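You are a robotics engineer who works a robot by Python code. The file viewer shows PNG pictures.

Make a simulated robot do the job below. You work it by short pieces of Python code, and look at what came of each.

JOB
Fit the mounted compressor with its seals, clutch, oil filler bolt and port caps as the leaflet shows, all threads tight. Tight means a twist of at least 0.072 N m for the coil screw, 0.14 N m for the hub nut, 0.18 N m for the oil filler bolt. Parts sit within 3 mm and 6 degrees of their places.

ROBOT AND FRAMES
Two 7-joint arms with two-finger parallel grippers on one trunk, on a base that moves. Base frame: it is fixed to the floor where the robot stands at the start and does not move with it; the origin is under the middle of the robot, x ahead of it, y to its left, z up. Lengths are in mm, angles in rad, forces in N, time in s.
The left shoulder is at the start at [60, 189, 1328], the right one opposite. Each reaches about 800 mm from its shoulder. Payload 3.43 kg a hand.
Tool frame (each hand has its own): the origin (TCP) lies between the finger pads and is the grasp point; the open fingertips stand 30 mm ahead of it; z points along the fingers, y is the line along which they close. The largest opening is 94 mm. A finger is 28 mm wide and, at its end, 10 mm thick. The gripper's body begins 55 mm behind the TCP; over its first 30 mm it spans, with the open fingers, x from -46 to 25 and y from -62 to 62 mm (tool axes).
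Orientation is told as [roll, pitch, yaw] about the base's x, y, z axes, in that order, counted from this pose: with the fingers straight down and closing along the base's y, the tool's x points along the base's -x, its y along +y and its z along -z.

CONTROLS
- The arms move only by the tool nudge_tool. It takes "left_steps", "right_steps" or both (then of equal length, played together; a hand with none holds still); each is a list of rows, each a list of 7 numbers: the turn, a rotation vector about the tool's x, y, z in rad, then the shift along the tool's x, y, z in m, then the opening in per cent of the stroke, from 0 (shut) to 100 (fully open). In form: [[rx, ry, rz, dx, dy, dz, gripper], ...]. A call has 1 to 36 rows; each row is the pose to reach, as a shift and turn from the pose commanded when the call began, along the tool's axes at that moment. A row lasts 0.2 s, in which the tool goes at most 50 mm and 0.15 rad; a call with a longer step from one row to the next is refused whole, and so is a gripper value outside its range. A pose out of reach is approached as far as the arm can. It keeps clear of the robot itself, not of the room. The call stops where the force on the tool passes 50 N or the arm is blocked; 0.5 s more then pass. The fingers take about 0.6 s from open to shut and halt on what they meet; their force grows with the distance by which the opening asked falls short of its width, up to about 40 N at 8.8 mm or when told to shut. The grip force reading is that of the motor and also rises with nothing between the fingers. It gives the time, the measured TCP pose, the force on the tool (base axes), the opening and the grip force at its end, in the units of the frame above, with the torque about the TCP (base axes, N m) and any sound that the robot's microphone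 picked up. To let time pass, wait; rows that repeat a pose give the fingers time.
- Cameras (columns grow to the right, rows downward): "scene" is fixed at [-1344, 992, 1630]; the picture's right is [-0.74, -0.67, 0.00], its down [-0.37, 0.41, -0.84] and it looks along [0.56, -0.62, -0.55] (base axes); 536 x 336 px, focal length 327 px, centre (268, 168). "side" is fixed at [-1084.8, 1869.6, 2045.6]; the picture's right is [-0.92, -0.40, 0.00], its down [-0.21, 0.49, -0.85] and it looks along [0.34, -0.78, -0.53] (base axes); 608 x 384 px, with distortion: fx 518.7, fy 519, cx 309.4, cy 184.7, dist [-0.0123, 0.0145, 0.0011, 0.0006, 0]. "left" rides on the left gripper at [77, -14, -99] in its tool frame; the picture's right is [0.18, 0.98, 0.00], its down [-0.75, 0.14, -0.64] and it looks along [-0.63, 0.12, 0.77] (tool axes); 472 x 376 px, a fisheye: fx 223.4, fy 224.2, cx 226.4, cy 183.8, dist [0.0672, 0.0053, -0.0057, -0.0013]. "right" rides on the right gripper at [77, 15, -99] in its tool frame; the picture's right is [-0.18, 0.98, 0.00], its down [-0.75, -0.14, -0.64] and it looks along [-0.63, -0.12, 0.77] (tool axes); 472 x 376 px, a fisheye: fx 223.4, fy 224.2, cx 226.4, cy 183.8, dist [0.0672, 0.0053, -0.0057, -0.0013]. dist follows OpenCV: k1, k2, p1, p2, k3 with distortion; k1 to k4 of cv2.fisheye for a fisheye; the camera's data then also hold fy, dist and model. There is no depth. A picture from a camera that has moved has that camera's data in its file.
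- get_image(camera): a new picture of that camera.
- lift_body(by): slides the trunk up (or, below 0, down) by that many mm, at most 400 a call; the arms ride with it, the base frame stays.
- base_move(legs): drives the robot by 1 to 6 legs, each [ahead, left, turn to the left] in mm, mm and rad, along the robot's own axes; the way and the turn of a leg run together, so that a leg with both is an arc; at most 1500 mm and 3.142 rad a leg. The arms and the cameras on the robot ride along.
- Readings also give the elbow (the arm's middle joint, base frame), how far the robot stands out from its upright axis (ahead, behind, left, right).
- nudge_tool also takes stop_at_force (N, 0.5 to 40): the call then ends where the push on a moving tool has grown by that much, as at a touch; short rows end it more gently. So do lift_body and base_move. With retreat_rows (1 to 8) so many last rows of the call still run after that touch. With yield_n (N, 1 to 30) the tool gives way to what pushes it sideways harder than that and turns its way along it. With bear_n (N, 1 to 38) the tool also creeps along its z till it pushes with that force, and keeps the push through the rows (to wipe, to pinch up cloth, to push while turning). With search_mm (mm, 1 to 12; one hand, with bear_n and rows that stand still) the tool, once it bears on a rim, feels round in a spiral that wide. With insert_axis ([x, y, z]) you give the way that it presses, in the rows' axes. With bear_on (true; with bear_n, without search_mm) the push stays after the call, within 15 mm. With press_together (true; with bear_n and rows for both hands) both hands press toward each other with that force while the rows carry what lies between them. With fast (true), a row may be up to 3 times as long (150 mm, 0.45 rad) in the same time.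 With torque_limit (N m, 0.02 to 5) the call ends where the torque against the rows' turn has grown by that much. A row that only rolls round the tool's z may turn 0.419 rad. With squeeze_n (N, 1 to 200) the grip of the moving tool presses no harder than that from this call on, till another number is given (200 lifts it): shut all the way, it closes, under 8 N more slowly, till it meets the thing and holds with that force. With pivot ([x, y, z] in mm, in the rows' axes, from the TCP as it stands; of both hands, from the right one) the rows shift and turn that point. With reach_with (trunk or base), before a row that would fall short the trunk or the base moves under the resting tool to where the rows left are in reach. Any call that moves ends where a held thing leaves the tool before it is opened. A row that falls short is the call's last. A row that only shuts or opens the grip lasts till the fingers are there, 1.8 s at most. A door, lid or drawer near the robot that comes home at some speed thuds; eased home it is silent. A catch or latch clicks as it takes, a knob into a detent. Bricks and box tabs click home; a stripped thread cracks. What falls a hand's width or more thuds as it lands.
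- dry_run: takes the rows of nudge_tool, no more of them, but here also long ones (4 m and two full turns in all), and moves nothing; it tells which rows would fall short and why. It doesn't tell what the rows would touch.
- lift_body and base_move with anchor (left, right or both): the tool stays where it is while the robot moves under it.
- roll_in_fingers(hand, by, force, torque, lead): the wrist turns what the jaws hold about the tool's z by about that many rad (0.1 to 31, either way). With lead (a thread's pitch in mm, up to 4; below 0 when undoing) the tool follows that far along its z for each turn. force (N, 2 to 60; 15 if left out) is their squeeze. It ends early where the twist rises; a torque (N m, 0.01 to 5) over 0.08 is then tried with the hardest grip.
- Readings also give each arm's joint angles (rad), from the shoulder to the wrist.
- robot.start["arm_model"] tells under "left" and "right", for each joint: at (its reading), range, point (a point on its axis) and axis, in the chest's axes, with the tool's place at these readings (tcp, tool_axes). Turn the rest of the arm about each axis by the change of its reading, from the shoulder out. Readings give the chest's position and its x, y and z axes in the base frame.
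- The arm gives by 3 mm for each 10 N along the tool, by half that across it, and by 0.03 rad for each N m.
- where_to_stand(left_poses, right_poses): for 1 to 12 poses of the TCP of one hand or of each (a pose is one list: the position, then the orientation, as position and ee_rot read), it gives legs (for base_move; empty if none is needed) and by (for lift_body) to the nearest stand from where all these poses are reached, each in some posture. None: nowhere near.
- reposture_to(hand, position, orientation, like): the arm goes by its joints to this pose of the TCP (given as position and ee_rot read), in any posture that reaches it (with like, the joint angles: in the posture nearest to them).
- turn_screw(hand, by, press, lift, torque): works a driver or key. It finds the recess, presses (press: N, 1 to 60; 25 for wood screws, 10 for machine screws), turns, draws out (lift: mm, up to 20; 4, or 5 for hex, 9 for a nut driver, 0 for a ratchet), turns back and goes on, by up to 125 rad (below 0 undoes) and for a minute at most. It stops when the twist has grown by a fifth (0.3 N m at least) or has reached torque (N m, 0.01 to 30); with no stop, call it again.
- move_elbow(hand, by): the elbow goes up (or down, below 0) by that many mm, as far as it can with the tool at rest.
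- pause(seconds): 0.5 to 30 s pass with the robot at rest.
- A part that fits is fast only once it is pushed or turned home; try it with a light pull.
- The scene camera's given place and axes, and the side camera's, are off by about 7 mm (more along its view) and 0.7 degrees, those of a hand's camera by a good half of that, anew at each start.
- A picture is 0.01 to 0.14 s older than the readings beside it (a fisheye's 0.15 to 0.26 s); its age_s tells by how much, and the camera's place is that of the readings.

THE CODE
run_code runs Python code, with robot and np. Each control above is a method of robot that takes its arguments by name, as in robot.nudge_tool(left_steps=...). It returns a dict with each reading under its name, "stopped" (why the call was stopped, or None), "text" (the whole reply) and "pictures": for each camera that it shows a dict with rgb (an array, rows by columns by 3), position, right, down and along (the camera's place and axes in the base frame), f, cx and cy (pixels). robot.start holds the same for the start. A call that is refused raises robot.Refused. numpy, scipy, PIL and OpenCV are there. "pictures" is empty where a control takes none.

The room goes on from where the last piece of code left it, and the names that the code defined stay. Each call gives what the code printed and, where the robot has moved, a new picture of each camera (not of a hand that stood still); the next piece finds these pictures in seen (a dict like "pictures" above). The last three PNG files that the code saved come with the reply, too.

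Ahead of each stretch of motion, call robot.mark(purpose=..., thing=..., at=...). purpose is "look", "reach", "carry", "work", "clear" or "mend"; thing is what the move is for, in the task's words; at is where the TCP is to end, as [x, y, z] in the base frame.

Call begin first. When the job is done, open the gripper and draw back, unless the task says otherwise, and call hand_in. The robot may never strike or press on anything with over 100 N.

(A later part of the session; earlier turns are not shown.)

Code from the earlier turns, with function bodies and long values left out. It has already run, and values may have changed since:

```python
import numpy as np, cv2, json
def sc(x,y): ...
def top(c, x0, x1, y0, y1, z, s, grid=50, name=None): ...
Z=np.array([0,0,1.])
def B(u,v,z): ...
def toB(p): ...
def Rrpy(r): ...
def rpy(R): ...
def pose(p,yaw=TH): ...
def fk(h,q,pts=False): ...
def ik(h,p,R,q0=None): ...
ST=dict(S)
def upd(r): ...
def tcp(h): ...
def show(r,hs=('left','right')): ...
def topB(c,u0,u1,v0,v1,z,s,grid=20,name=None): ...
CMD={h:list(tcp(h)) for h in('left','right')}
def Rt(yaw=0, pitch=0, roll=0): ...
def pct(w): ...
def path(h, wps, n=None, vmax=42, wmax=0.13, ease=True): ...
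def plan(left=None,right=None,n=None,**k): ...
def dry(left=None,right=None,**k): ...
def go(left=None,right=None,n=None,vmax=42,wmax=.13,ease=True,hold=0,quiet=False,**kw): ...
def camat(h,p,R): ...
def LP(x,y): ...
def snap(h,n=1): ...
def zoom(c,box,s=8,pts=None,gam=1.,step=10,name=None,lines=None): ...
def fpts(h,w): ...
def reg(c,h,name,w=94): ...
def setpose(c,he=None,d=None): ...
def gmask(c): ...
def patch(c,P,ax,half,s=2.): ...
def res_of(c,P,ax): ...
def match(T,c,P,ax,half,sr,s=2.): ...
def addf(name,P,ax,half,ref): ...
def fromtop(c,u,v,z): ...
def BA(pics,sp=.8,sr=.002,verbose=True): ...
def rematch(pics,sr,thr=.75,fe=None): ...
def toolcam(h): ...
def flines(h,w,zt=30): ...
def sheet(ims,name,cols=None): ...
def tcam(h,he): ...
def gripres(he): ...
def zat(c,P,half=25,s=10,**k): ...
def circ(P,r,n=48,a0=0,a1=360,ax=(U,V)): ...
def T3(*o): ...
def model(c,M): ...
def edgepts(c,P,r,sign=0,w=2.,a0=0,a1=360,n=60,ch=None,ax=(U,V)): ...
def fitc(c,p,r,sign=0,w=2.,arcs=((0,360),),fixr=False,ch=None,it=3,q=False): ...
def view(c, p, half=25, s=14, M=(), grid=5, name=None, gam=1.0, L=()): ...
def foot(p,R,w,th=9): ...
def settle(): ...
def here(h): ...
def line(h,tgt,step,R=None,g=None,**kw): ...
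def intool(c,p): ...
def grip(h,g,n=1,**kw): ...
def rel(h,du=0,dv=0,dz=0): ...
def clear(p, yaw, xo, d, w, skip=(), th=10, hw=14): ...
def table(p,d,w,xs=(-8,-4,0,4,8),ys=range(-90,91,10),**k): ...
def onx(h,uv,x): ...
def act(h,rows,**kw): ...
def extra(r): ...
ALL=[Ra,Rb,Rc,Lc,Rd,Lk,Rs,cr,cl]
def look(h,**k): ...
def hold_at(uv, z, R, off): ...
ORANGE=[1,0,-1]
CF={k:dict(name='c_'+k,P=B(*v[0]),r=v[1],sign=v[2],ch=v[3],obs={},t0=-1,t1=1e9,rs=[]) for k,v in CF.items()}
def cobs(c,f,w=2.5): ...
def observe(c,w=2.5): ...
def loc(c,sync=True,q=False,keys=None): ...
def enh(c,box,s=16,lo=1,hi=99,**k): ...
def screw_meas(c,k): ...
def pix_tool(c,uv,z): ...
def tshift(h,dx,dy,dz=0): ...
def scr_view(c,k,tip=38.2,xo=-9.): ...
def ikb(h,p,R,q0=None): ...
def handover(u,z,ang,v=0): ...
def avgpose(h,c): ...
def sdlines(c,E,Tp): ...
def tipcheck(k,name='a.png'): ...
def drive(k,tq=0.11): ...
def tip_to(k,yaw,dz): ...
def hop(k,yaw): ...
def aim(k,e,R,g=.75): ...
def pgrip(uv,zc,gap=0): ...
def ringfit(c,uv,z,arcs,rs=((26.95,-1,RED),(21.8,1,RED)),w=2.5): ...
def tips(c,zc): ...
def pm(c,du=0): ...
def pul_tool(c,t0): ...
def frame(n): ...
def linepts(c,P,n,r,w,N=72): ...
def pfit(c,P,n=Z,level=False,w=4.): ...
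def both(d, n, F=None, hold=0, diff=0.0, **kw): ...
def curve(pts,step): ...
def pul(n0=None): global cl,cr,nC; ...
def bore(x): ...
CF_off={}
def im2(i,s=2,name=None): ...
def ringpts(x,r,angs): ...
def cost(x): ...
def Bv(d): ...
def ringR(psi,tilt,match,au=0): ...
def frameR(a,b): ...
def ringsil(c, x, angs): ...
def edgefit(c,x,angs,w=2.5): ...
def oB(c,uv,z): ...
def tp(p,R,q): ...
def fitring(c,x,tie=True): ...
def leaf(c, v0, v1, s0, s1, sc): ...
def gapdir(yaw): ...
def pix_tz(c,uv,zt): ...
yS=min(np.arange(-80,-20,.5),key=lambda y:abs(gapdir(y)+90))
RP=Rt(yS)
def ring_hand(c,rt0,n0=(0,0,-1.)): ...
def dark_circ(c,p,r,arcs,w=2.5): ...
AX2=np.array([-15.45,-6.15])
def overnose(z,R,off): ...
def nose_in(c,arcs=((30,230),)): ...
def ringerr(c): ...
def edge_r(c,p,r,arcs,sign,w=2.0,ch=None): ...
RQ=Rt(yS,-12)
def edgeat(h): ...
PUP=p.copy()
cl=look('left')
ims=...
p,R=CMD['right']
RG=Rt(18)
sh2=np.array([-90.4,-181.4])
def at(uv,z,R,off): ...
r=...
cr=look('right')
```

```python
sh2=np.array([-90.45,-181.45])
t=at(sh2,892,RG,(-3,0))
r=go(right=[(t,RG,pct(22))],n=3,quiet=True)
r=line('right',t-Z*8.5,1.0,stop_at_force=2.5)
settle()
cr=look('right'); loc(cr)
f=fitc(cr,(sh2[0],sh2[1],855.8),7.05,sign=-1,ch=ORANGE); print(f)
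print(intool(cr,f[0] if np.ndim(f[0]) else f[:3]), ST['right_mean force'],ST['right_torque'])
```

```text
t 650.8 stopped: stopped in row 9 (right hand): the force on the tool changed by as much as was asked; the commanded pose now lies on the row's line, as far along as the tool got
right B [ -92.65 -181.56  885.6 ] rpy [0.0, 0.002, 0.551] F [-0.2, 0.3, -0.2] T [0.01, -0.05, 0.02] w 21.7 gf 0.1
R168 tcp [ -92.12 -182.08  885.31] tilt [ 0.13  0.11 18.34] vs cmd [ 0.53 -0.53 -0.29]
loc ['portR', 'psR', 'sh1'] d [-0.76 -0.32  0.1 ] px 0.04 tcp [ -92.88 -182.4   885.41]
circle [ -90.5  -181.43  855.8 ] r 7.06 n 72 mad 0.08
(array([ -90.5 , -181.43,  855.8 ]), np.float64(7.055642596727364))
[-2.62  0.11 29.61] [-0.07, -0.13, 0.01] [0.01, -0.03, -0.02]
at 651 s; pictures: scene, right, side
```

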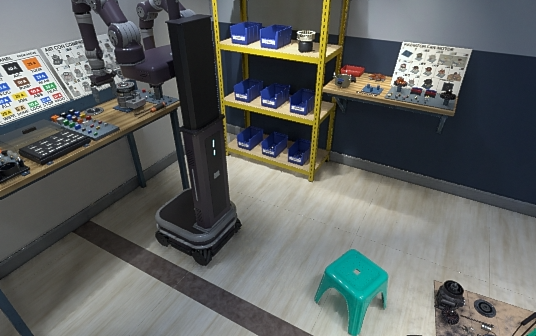

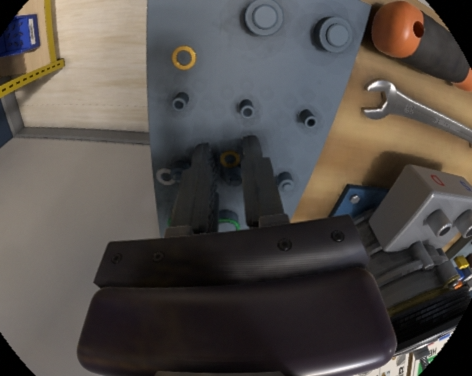

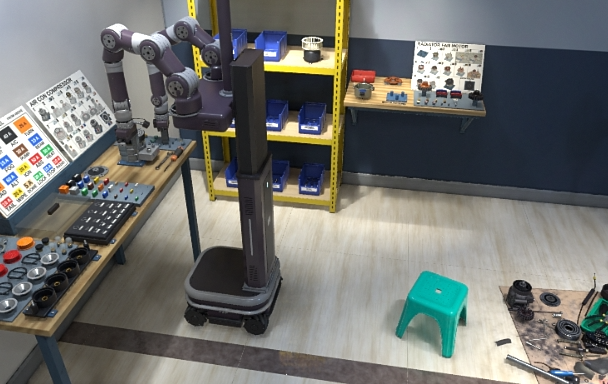

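```python
r=act('right',[[0,0,0,0,0,0.7e-3,pct(22)],[0,0,0,0,0,0.7e-3,0],[0,0,0,0,0,0.7e-3,0]],squeeze_n=12)
settle()
cr=look('right'); loc(cr)
f=fitc(cr,(sh2[0],sh2[1],855.8),7.05,sign=-1,ch=ORANGE)
print(intool(cr,f[0]), ST['right_mean force'],ST['right_grip_width'],ST['right_grip_force'])
zoom(cr,(200,130,260,190),s=14,gam=0.55,name='a.png')
```

```text
t 652.5 stopped: None
right B [ -92.52 -180.56  885.6 ] rpy [0.0, 0.002, 0.551] F [-1.3, 1.8, 2.3] T [0.05, 0.0, 0.04] w 12.5 gf 11.3
R169 tcp [ -92.73 -180.99  885.03] tilt [ 0.09  0.18 18.29] vs cmd [-0.21 -0.44 -0.57]
loc ['portR', 'psR', 'sh1'] d [ 0.54 -0.73  0.28] px 0.03 tcp [ -92.18 -181.72  885.31]
circle [ -90.58 -181.71  855.8 ] r 6.49 n 72 mad 0.24
[-1.62 -0.53 29.51] [-1.2, 1.92, 2.49] 12.5 10.8
at 653 s; pictures: scene, right, side, a.png
```

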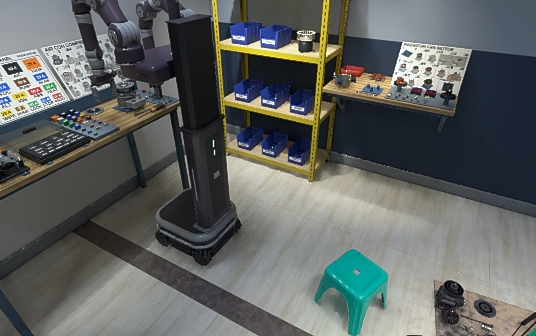

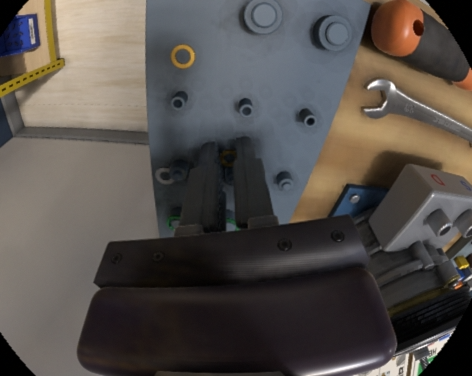

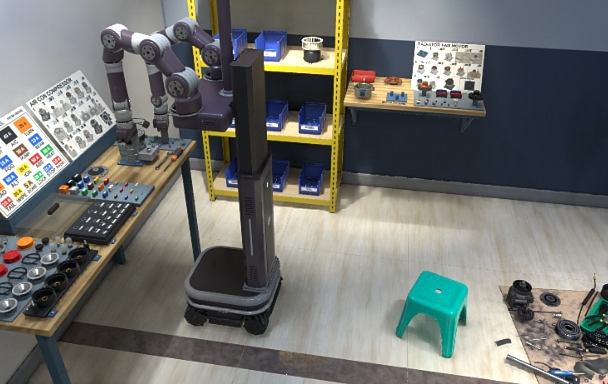

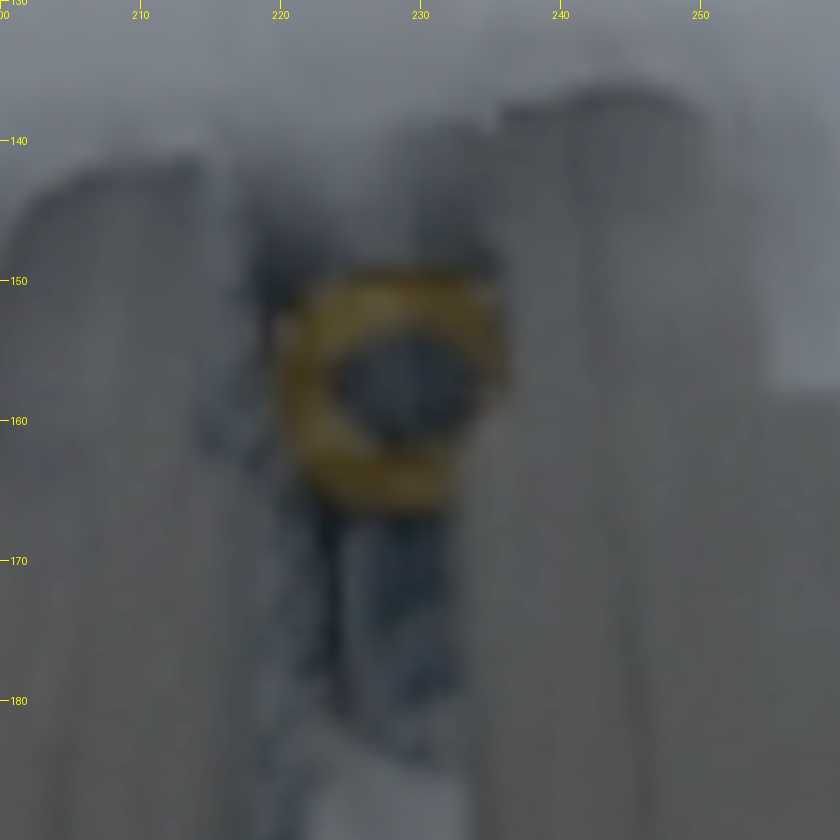

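```python
RN=Rt(-45)
st=np.array([-2.,0,29.6])
robot.mark(purpose='carry',thing='shim',at=list(overnose(996,RN,st)))
p,R=CMD['right']
r=go(right=[(p+Z*25+R[:,0]*2,R,0)],n=4)
settle()
cr=look('right')
zoom(cr,(200,130,260,190),s=14,gam=0.55,name='a.png')
```

```text
right meas-target [-3.75  1.92  1.98]
t 654.1 stopped: None
right B [ -97.83 -180.43  912.3 ] rpy [0.0, 0.002, 0.551] F [-0.8, 0.2, 0.6] T [0.01, 0.02, 0.03] w 12.5 gf 10.5
R170 tcp [ -96.29 -181.7   910.83] tilt [ 0.08  0.26 18.27] vs cmd [-2.21  0.65  0.51]
at 655 s; pictures: scene, right, side, a.png
```

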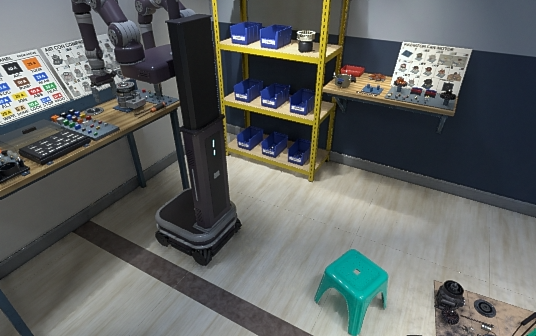

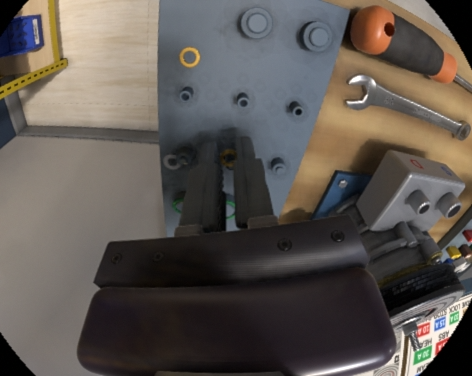

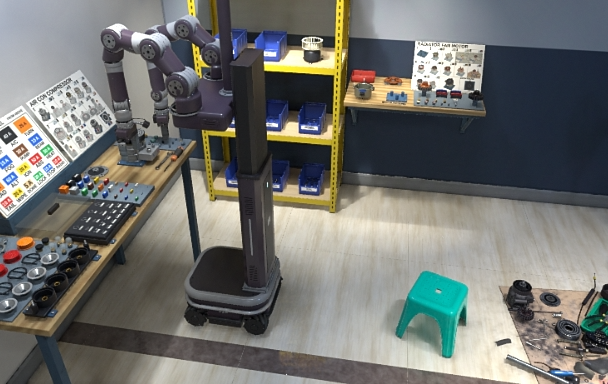

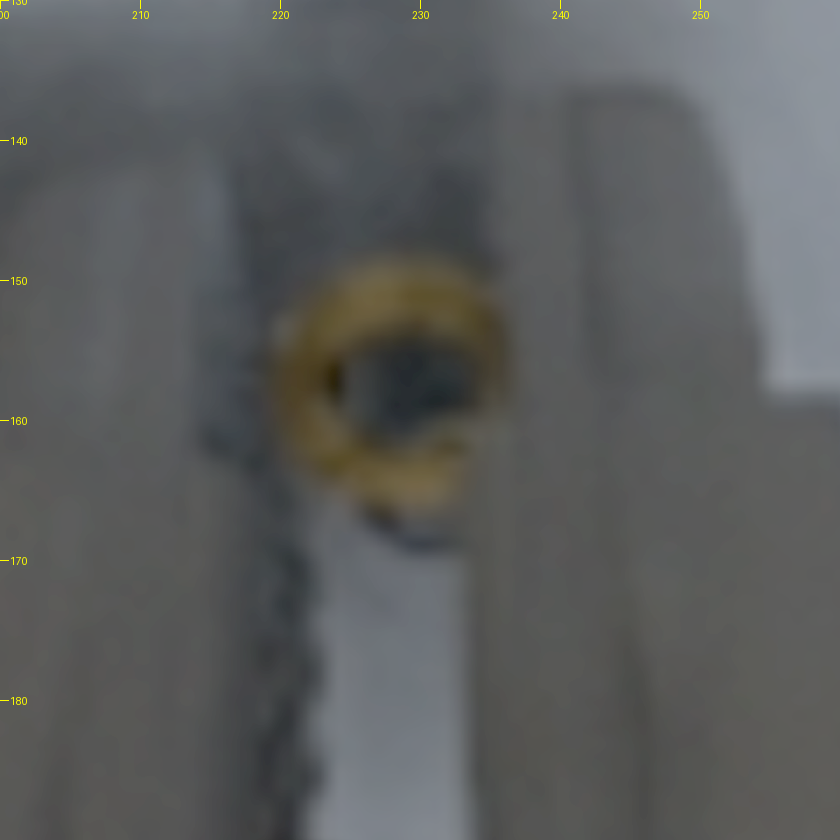

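```python
def held(c,st,r,sign,ch,arcs=((0,360),),w=1.5,fixr=True):
    p=toB(c['tp']+c['tR']@st)
    f=fitc(c,p,r,sign=sign,ch=ch,arcs=arcs,w=w,fixr=fixr)
    return intool(c,f[0])
c169=[c for c in ALL if c['name']=='R169'][0]
for c in (c169,cr):
    print(held(c,st,4.2,1,ORANGE,fixr=False), held(c,st,7.05,-1,ORANGE,arcs=((-110,50),(150,250)),fixr=False))
st=held(cr,st,4.1,1,ORANGE,fixr=False); print(st)
p,R=CMD['right']
r=go(right=[(B(-90,-165,985),Rt(10),0),(B(-55,-80,1058),Rt(-22),0),(overnose(1024,RN,st),RN,0)],n=14)
settle()
cr=look('right'); loc(cr); cl=look('left')
print(np.round(nose_in(cr,((75,195),)),2))
zoom(cr,(195,115,265,185),s=14,gam=0.7,name='a.png')
zoom(cl,(0,190,70,260),s=14,gam=0.7,name='b.png')
```

```text
circle [ -90.69 -181.62  855.71] r 3.62 n 72 mad 0.15
circle [ -90.33 -180.9   855.71] r 7.15 n 52 mad 0.16
[-1.54 -0.41 29.6 ] [-2.11  0.15 29.6 ]
circle [ -94.8  -181.52  881.22] r 3.65 n 72 mad 0.12
circle [ -94.9  -181.    881.22] r 7.20 n 52 mad 0.10
[-1.61 -0.35 29.6 ] [-1.68  0.18 29.6 ]
circle [ -94.79 -181.53  881.22] r 3.65 n 72 mad 0.11
[-1.61 -0.36 29.6 ]
right meas-target [-0.    2.14 -0.  ]
t 657.9 stopped: None
right B [ -16.34   -2.61 1053.6 ] rpy [0.002, -0.006, -0.557] F [-0.4, -0.4, -0.8] T [-0.04, -0.03, 0.01] w 12.5 gf 10.3
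R171 tcp [ -16.57   -3.94 1054.17] tilt [  0.15  -0.23 -45.13] vs cmd [-0.24  0.81  0.57]
loc ['portL', 'portR', 'psL', 'hubdark'] d [ 0.76  0.06 -0.26] px 0.05 tcp [ -15.82   -3.88 1053.91]
L172 tcp [-106.72  177.7  1009.23] tilt [-0.18  0.17  0.26] vs cmd [ 0.35 -0.24 -0.5 ]
[[-15.43  -6.24  38.48   0.06]
 [-15.43  -6.28  48.48   0.05]]
at 658 s; pictures: scene, right, side, a.png, b.png
```

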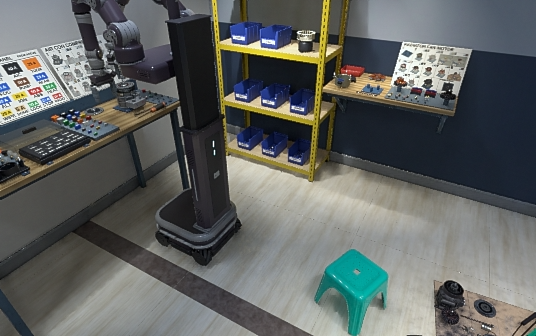

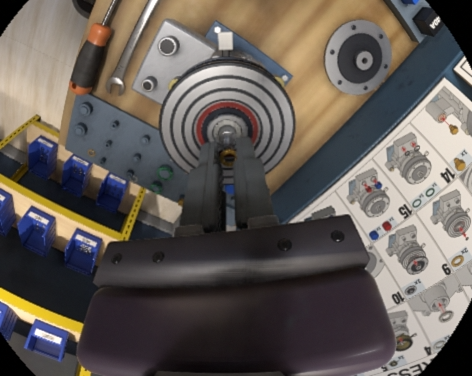

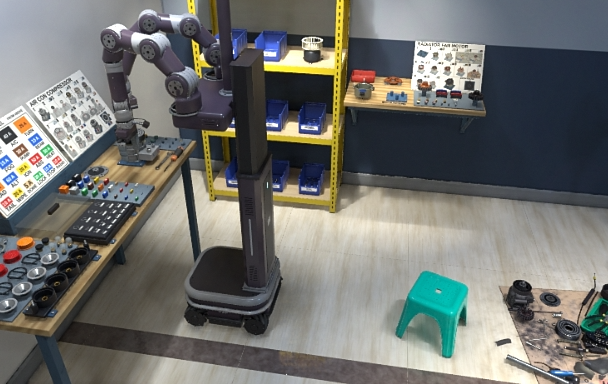

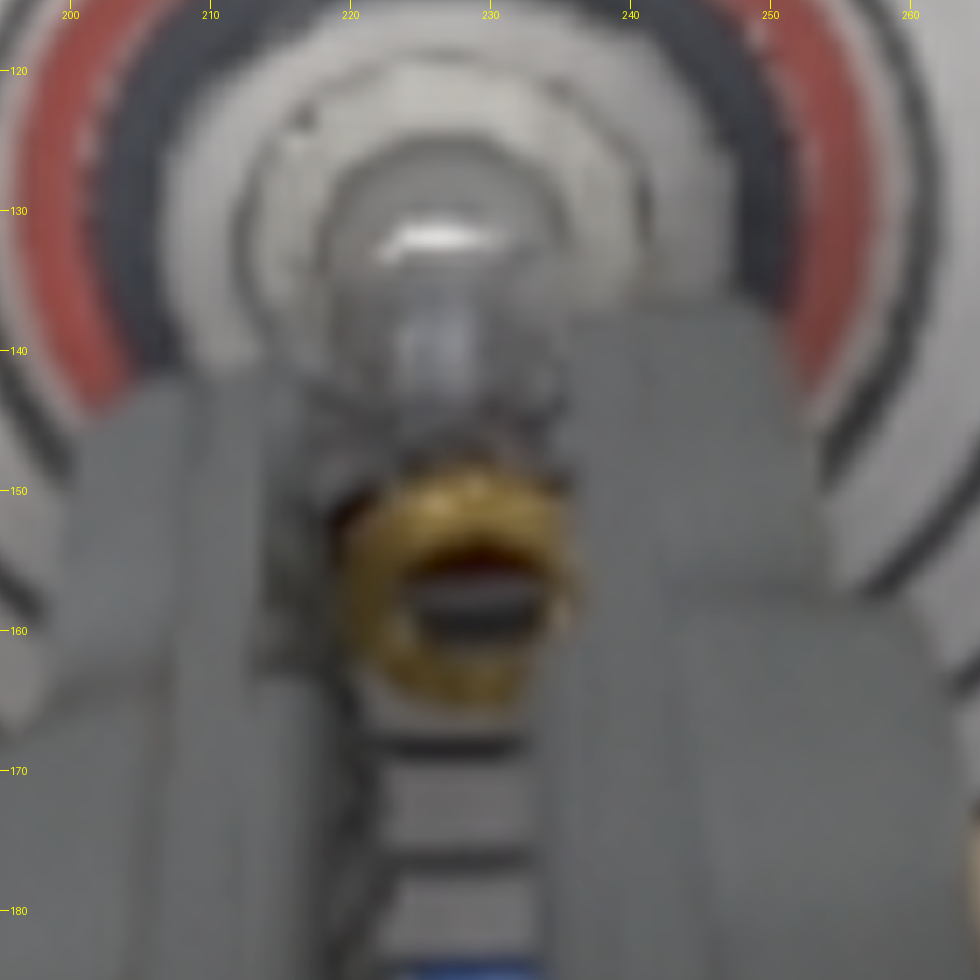

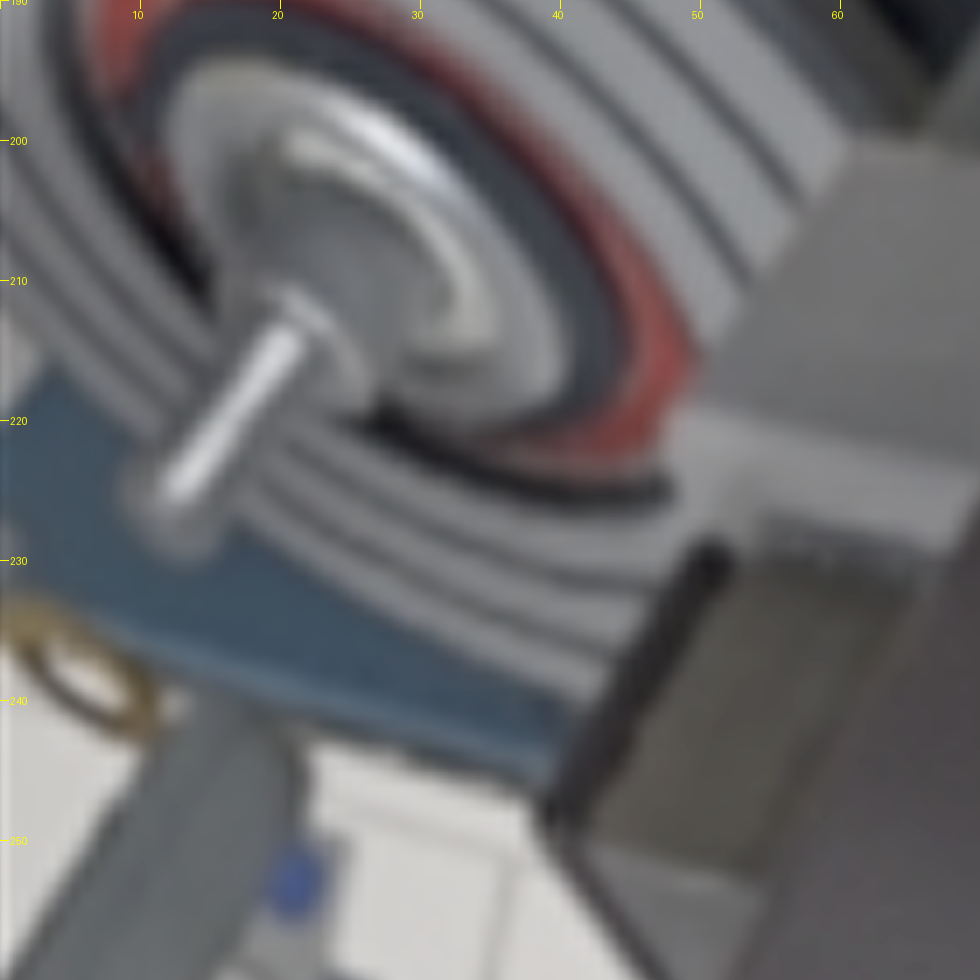

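```python
st=np.array([-1.65,-0.1,29.6])
def axerr(c,st,arcs=((75,195),),doloc=True):
    if doloc: loc(c,q=True)
    a=np.array(nose_in(c,arcs))[:,:2].mean(0)
    p=toB(c['tp']+c['tR']@st); print('axis',np.round(a,2),'part',np.round(p,2),'err',np.round(p[:2]-a,2)); return p[:2]-a,p[2],a
e,zs,a=axerr(cr,st,doloc=False)
p,R=CMD['right']
r=go(right=[(p+Bv((-0.8*e[0],-0.8*e[1],1014.2-zs)),RN,0)],n=5)
settle()
cr=look('right'); cl=look('left')
e,zs,a=axerr(cr,st)
view(cr,(a[0],a[1],1011.8),half=16,s=28,M=[((a[0],a[1],1011.8),4),(tuple(toB(cr['tp']+cr['tR']@st)),4.2)],name='a.png',gam=0.7)
zoom(cl,(0,205,45,250),s=20,gam=0.7,name='b.png')
```

```text
axis [-15.43  -6.26] part [ -14.57   -5.16 1024.32] err [0.86 1.1 ]
right meas-target [ 0.62 -0.73 -0.69]
t 659.6 stopped: None
right B [ -15.89   -5.49 1043.1 ] rpy [0.002, -0.006, -0.557] F [0.8, -0.8, -0.4] T [0.01, 0.02, -0.01] w 12.5 gf 10.6
R173 tcp [ -15.6    -6.44 1043.49] tilt [  0.19  -0.25 -45.19] vs cmd [ 0.91 -1.68 -0.3 ]
L174 tcp [-106.63  177.59 1009.34] tilt [-0.18  0.16  0.26] vs cmd [ 0.09 -0.11  0.11]
axis [-15.56  -6.26] part [ -14.21   -7.66 1014.22] err [ 1.35 -1.4 ]
at 660 s; pictures: scene, right, side, a.png, b.png
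```

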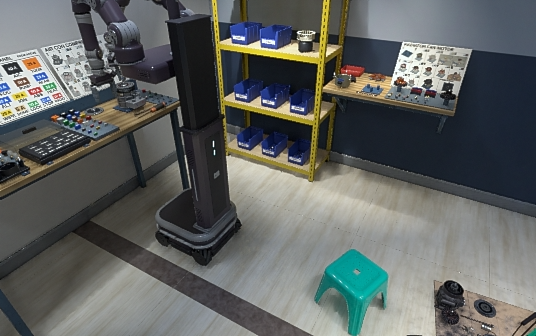

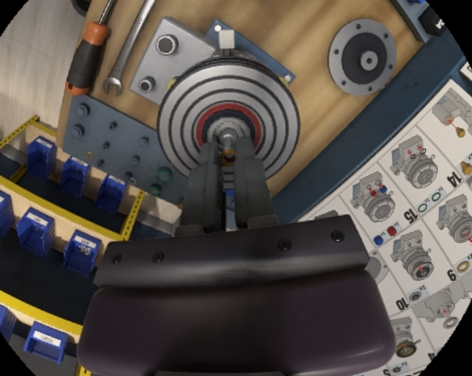

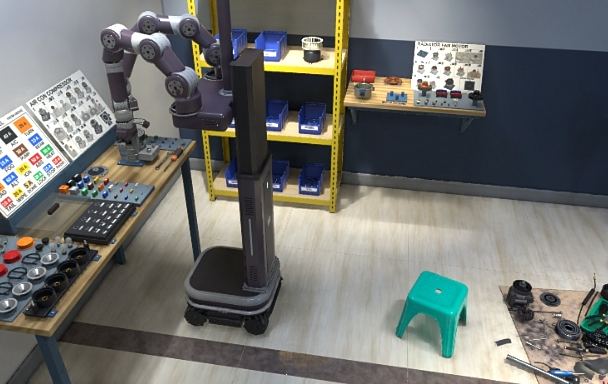

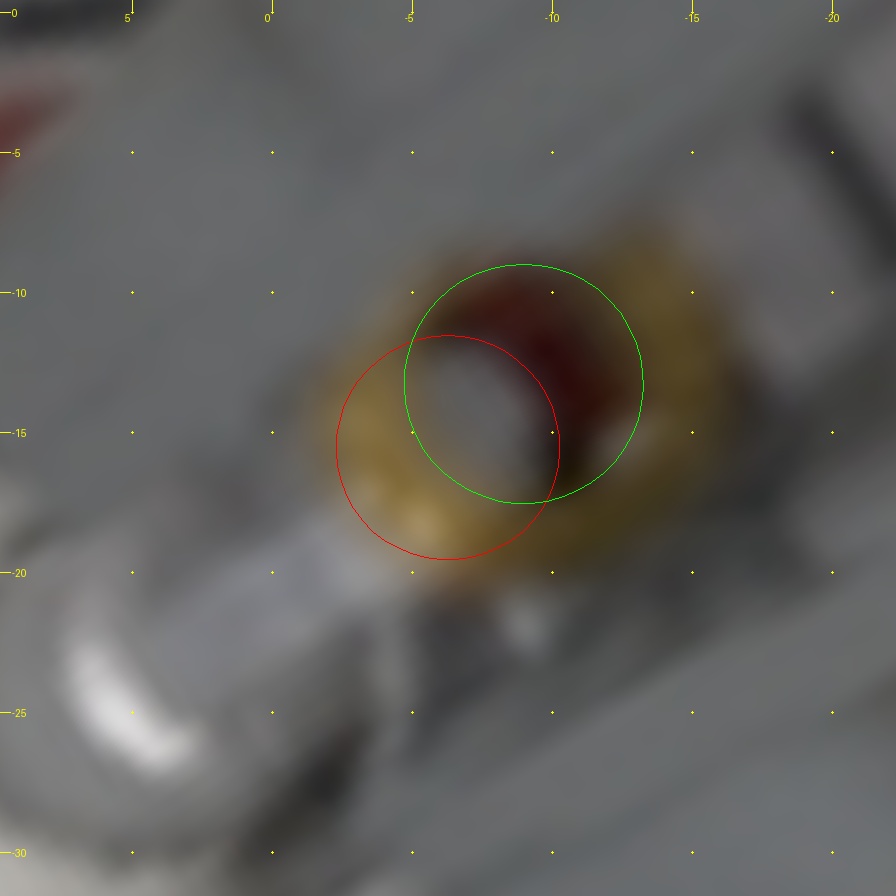

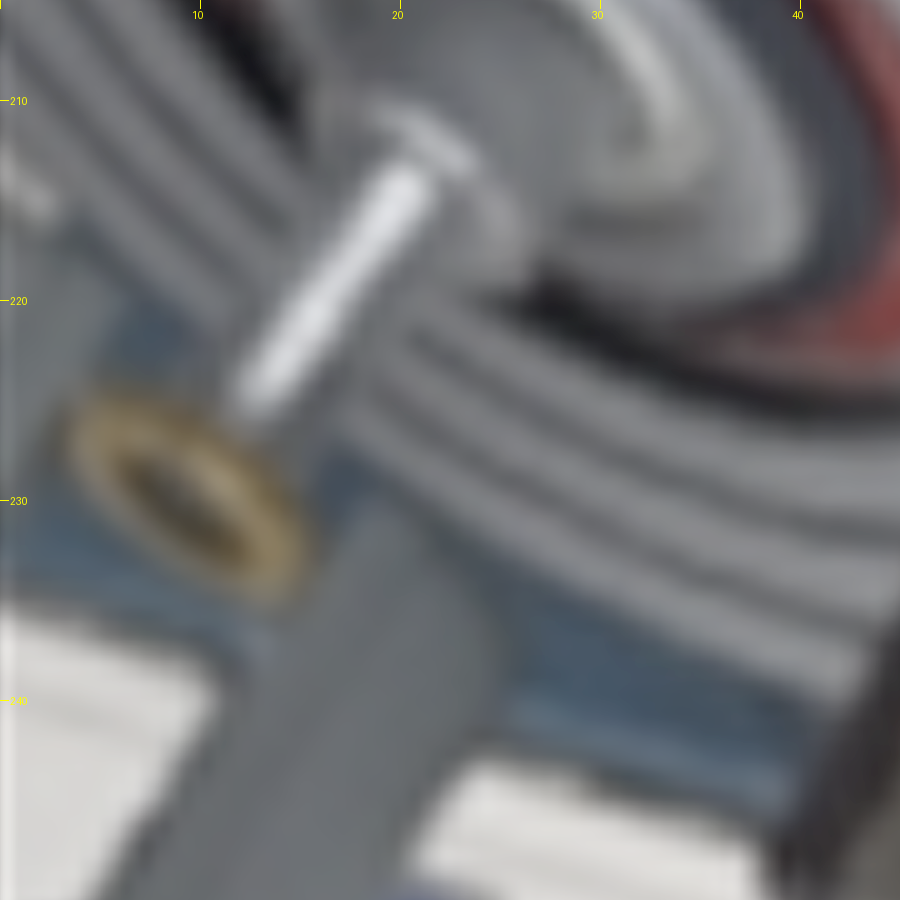

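```python
p,R=CMD['right']
r=go(right=[(p+Bv((-e[0],-e[1],-0.9)),R,0)],n=3)
settle()
cr=look('right'); cl=look('left')
e,zs,a=axerr(cr,st)
ims=[view(cr,(a[0],a[1],1011.8),half=12,s=25,M=[((a[0],a[1],1011.8),4),(tuple(toB(cr['tp']+cr['tR']@st)),4.2)],gam=0.7),zoom(cl,(0,212,30,242),s=20,gam=0.7)]
sheet(ims,'a.png',cols=2)
```

```text
right meas-target [-0.75  1.54 -2.41]
t 660.9 stopped: None
right B [ -17.57   -3.45 1040.5 ] rpy [0.004, -0.006, -0.557] F [0.3, -0.2, -0.2] T [-0.01, 0.0, -0.03] w 12.5 gf 10.8
R175 tcp [ -18.19   -3.76 1040.52] tilt [  0.23  -0.28 -45.2 ] vs cmd [-1.37  1.24 -2.4 ]
L176 tcp [-106.6   177.68 1009.34] tilt [-0.18  0.16  0.26] vs cmd [0.03 0.1  0.01]
axis [-15.88  -6.03] part [ -16.56   -6.03 1011.81] err [-0.69 -0.  ]
at 661 s; pictures: scene, side, a.png
```

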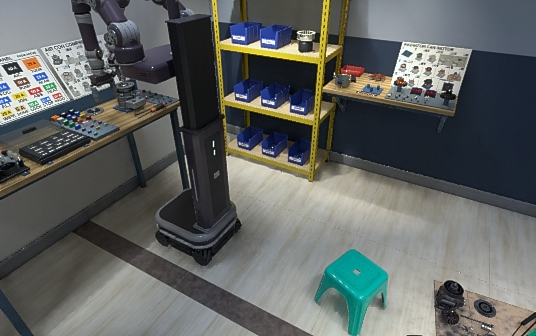

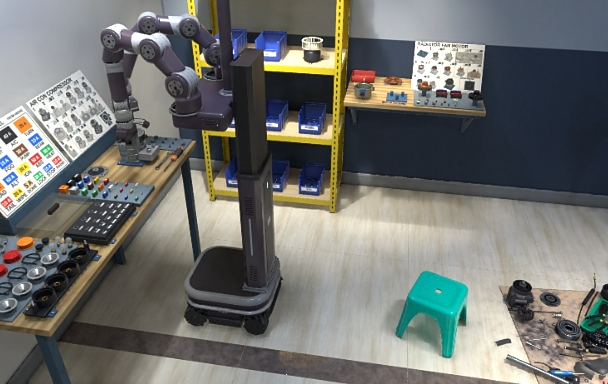

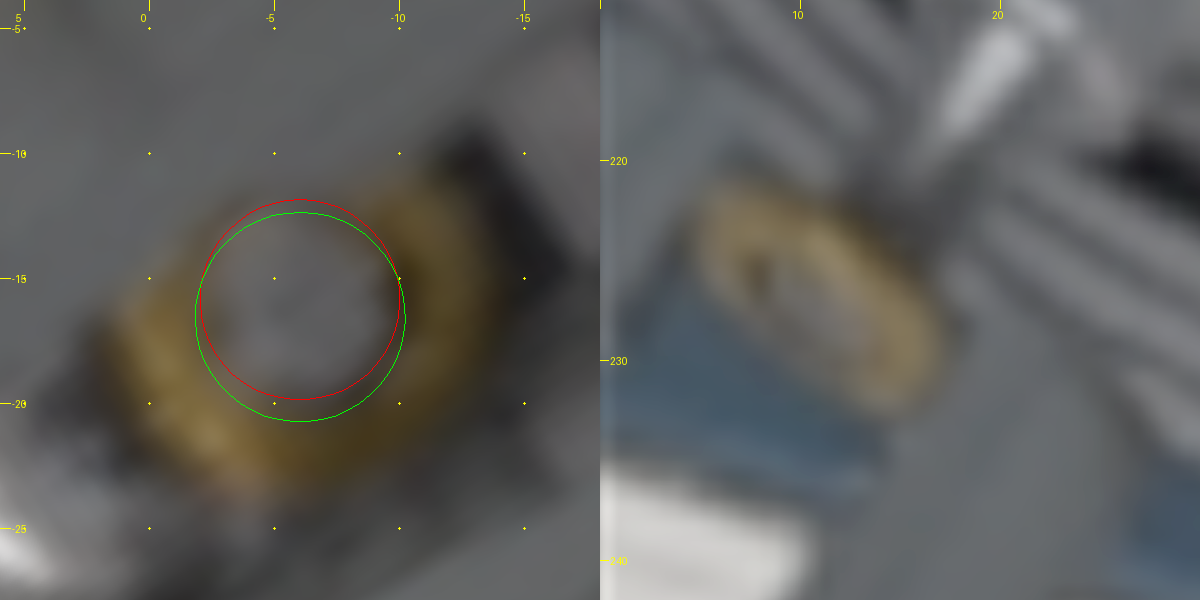

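```python
p,R=CMD['right']
r=go(right=[(p+Bv((0.5,0,-0.2)),R,0),(p+Bv((0.55,0,-4)),R,0)],n=6,ease=False,stop_at_force=1.5)
settle()
cr=look('right'); cl=look('left')
e,zs,a=axerr(cr,st); print(ST['right_mean force'])
ims=[view(cr,(a[0],a[1],zs),half=12,s=25,M=[((a[0],a[1],1011.8),4),(tuple(toB(cr['tp']+cr['tR']@st)),4.2)],gam=0.7),zoom(cl,(0,210,30,240),s=20,gam=0.7)]
sheet(ims,'a.png',cols=2)
```

```text
right meas-target [0.71 2.41 2.4 ]
t 662.8 stopped: None
right B [ -16.58   -2.35 1039.8 ] rpy [0.004, -0.006, -0.557] F [-0.3, -1.2, 0.6] T [0.01, -0.03, 0.0] w 12.5 gf 10.8
R177 tcp [ -17.61   -3.91 1039.67] tilt [  0.19  -0.24 -45.09] vs cmd [-0.31  0.85  2.27]
L178 tcp [-106.73  177.61 1009.34] tilt [-0.18  0.16  0.26] vs cmd [-0.12 -0.07 -0.  ]
axis [-15.56  -6.21] part [ -16.21   -5.34 1010.45] err [-0.65  0.86]
[0.48, 0.29, 0.05]
at 663 s; pictures: scene, side, a.png
```

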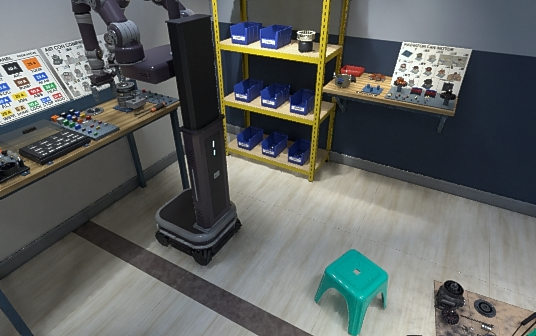

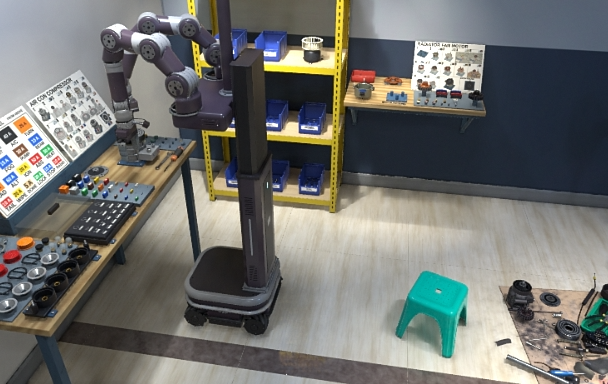

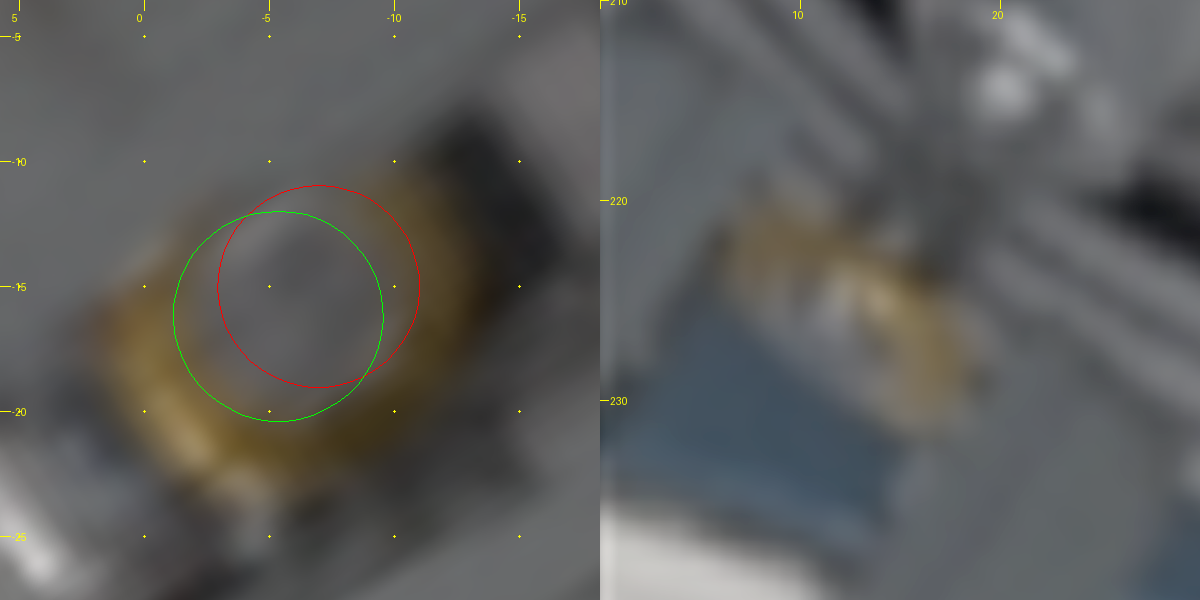

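```python
p,R=CMD['right']
r=go(right=[(p+Bv((0.4,-0.6,-1.5)),R,0),(p+Bv((0.4,-0.6,-14.3)),R,0)],n=10,ease=False,stop_at_force=2)
settle()
cr=look('right'); cl=look('left')
e,zs,a=axerr(cr,st); print(ST['right_mean force'])
ims=[view(cr,(a[0],a[1],zs),half=12,s=25,M=[((a[0],a[1],1011.8),4),(tuple(toB(cr['tp']+cr['tR']@st)),4.2)],gam=0.7),zoom(cl,(3,202,33,232),s=20,gam=0.7)]
sheet(ims,'a.png',cols=2)
```

```text
t 666.1 stopped: stopped in row 10 (right hand): the force on the tool changed by as much as was asked; the commanded pose now lies on the row's line, as far along as the tool got
right B [ -15.33   -5.31 1026.1 ] rpy [0.002, -0.006, -0.557] F [-1.1, -0.2, 1.7] T [-0.01, 0.06, -0.01] w 12.5 gf 10.2
R179 tcp [ -17.03   -4.78 1025.8 ] tilt [  0.12  -0.17 -45.06] vs cmd [-1.7   0.54 -0.3 ]
L180 tcp [-106.82  177.63 1009.34] tilt [-0.19  0.16  0.26] vs cmd [-0.09  0.02  0.  ]
axis [-15.63  -6.02] part [-14.75  -6.51 996.46] err [ 0.88 -0.49]
[-1.11, -0.04, 1.64]
at 667 s; pictures: scene, right, side, a.png
```

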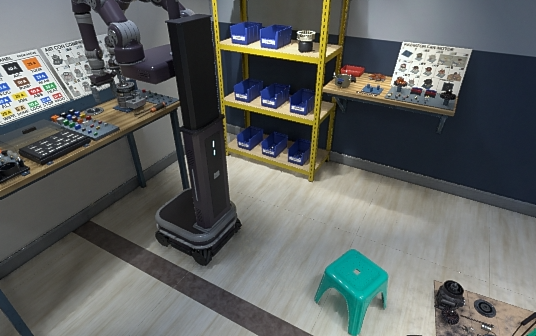

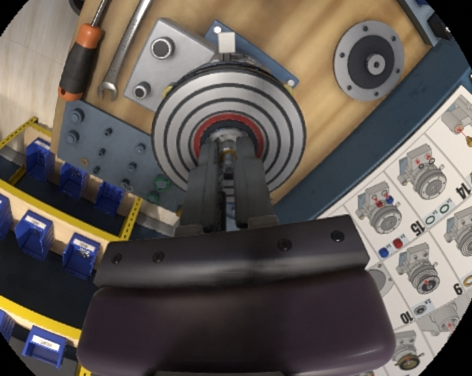

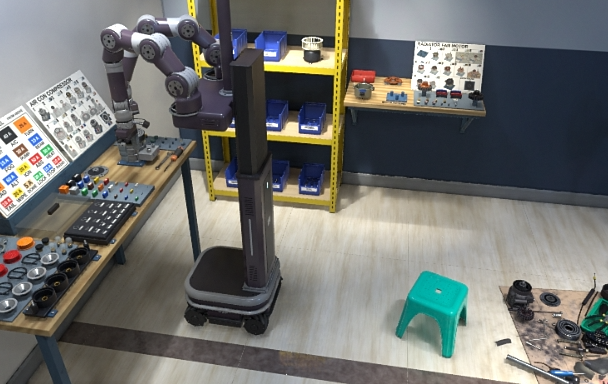

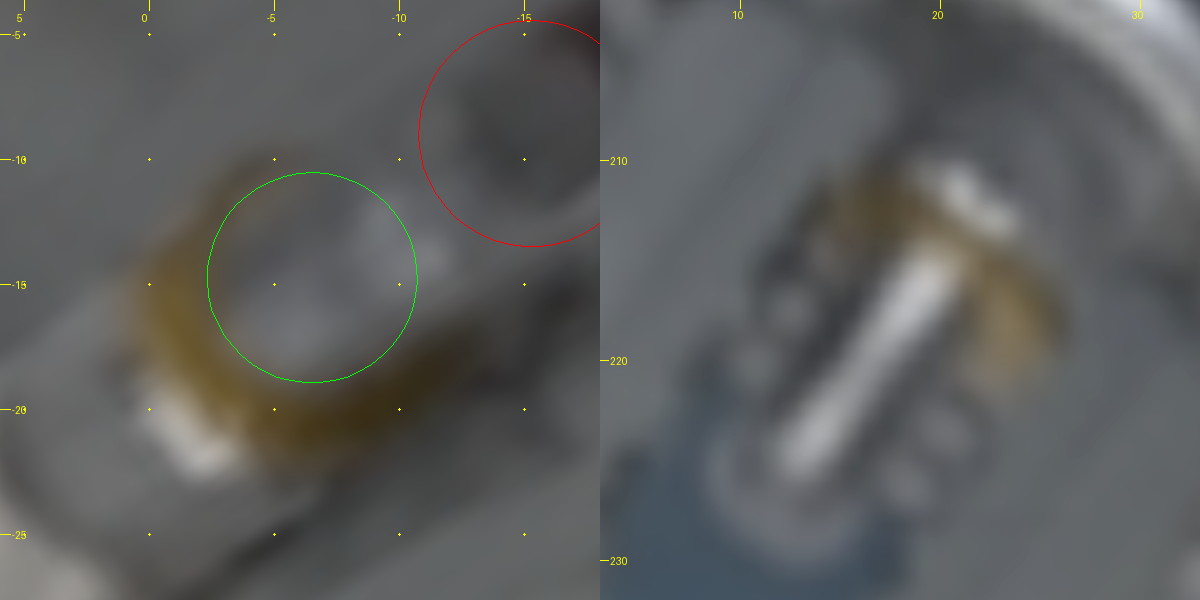

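```python
CF_off['sh2']=CF.pop('sh2')
sh1=np.array([-156.3,-217.5])
table(sh1,14,22,xs=(-3,0,3),ys=range(-60,31,15))
p,R=CMD['right']
robot.mark(purpose='clear',thing='shim',at=list(p+Z*26))
r=go(right=[(p,R,pct(22))],n=1,hold=1,quiet=True)
r=go(right=[(p+Z*26,R,pct(22))],n=3,quiet=True)
cl=look('left'); cr=look('right')
ims=[view(cr,(AX2[0],AX2[1],995),half=12,s=25,gam=0.7),zoom(cl,(3,202,33,232),s=20,gam=0.7)]
sheet(ims,'a.png',cols=2)
```

```text
-60 [np.float64(-1.3), np.float64(-2.2), np.float64(-2.2)]
-45 [np.float64(3.3), np.float64(0.3), np.float64(-2.7)]
-30 [np.float64(7.6), np.float64(4.6), np.float64(1.6)]
-15 [np.float64(10.3), np.float64(7.3), np.float64(4.3)]
0 [np.float64(11.1), np.float64(10.0), np.float64(7.4)]
15 [np.float64(10.4), np.float64(7.4), np.float64(4.4)]
30 [np.float64(7.8), np.float64(4.8), np.float64(1.8)]
L181 tcp [-106.85  177.63 1009.22] tilt [-0.18  0.17  0.26] vs cmd [-0.03  0.01 -0.12]
R182 tcp [ -17.49   -3.43 1050.1 ] tilt [  0.07  -0.09 -45.17] vs cmd [-1.52  1.8  -1.95]
at 668 s; pictures: scene, right, side, a.png
```

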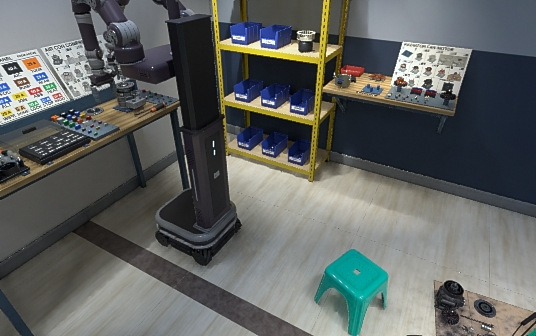

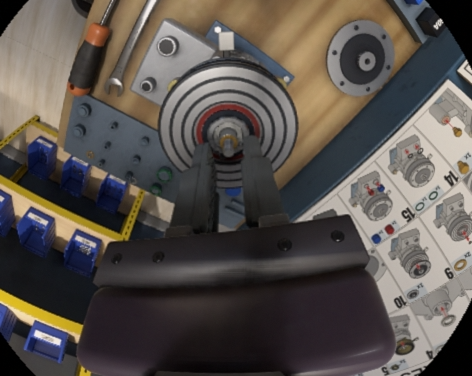

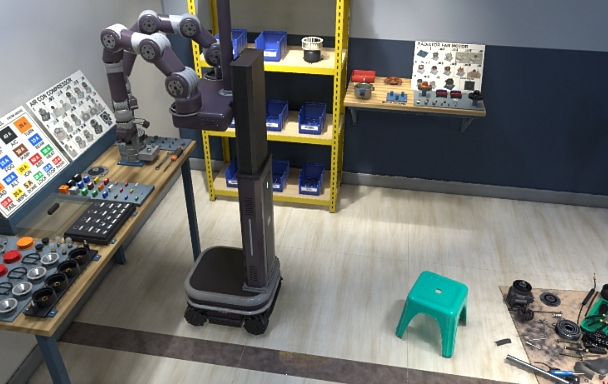

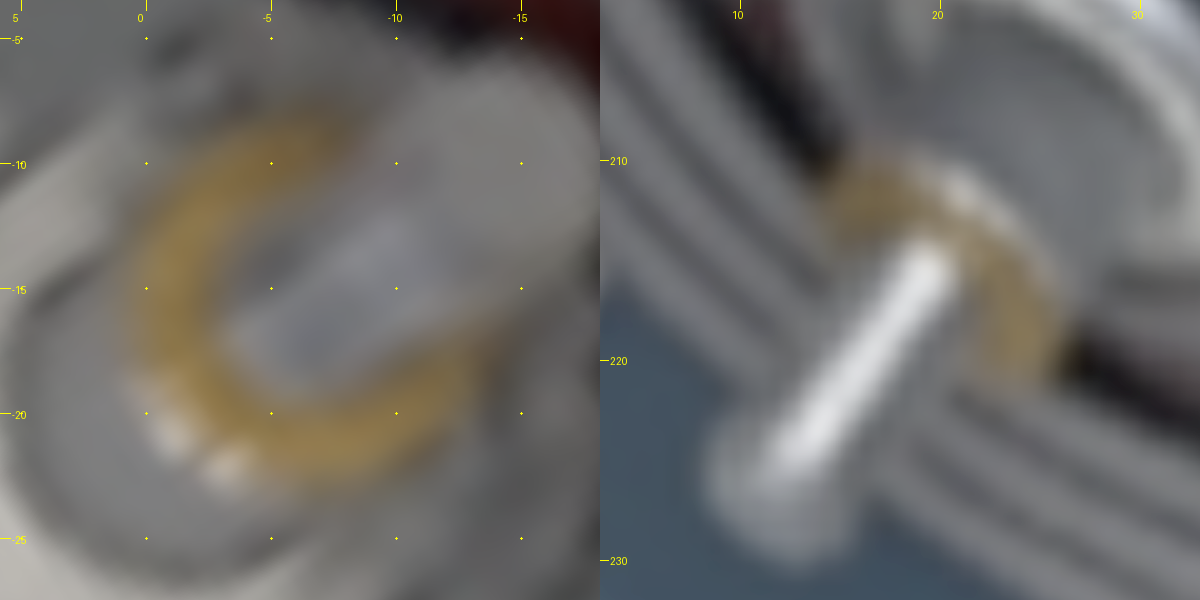

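```python
RG=Rt(-22)
robot.mark(purpose='reach',thing='shim',at=list(at(sh1,885.3,RG,(-2,0))))
r=go(right=[(B(-75,-100,1040),Rt(-35),pct(22)),(at(sh1+np.array([6,10]),950,RG,(-2,0)),RG,pct(22)),(at(sh1,901,RG,(-2,0)),RG,pct(22))],n=14)
settle()
cr=look('right'); loc(cr)
f=fitc(cr,(sh1[0],sh1[1],855.8),7.05,sign=-1,ch=ORANGE); print(intool(cr,f[0]))
```

```text
right meas-target [ 1.76 -2.35  3.  ]
t 672.1 stopped: None
right B [-156.4 -219.1  904. ] rpy [0.001, 0.004, -0.148] F [-0.7, -0.6, 0.9] T [0.01, -0.03, -0.01] w 21.6 gf 0.1
R183 tcp [-156.28 -219.92  903.17] tilt [  0.08   0.38 -21.79] vs cmd [ 1.87 -3.17  2.17]
loc: too few ['psR']
circle [-156.77 -217.48  855.8 ] r 7.10 n 72 mad 0.06
[ 1.04  2.02 47.38]
at 673 s; pictures: scene, right, side
```

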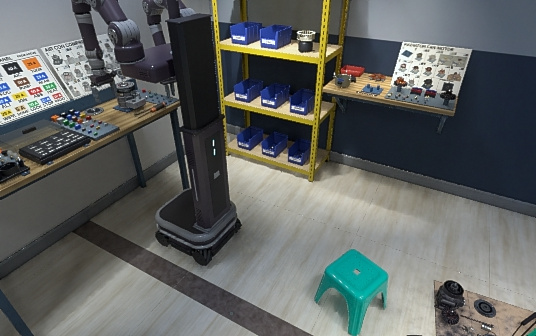

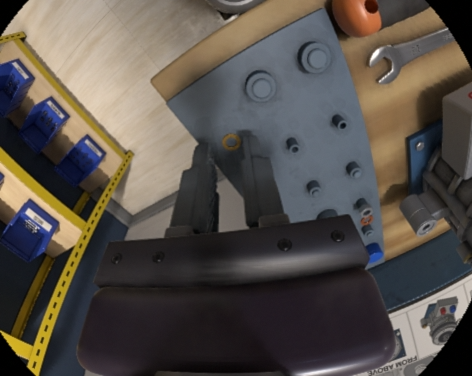

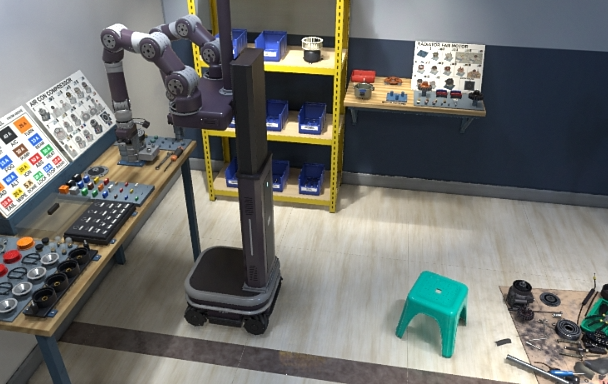

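```python
def flat_descend(h,c,P,R,off,g,gain=0.8,z1=892,zend=883.5):
    p,_=CMD[h]; t=at(P,z1,R,off); t[:2]=p[:2]+gain*(t[:2]-p[:2])
    go(**{h:[(t,R,g)]},n=3,quiet=True)
    line(h,t+Z*(zend-z1),1.0,stop_at_force=2.5)
    settle(); return look(h)
cr=flat_descend('right',cr,f[0],RG,(-1,0),pct(22))
f=fitc(cr,(sh1[0],sh1[1],toB(cr['tp'])[2]-29.6),7.05,sign=-1,ch=ORANGE); print(intool(cr,f[0]),ST['right_mean force'])
```

```text
t 675.5 stopped: stopped in row 7 (right hand): the force on the tool changed by as much as was asked; the commanded pose now lies on the row's line, as far along as the tool got
right B [-158.43 -215.95  885.1 ] rpy [0.001, 0.004, -0.148] F [0.5, -0.1, 0.3] T [0.0, 0.02, 0.0] w 21.6 gf 0.0
R184 tcp [-157.97 -216.91  884.78] tilt [  0.18   0.28 -21.87] vs cmd [ 0.46 -0.96 -0.32]
circle [-156.66 -217.    855.18] r 7.04 n 72 mad 0.10
[-1.39  0.31 29.59] [-0.07, 0.17, 0.54]
at 676 s; pictures: scene, right, side
```

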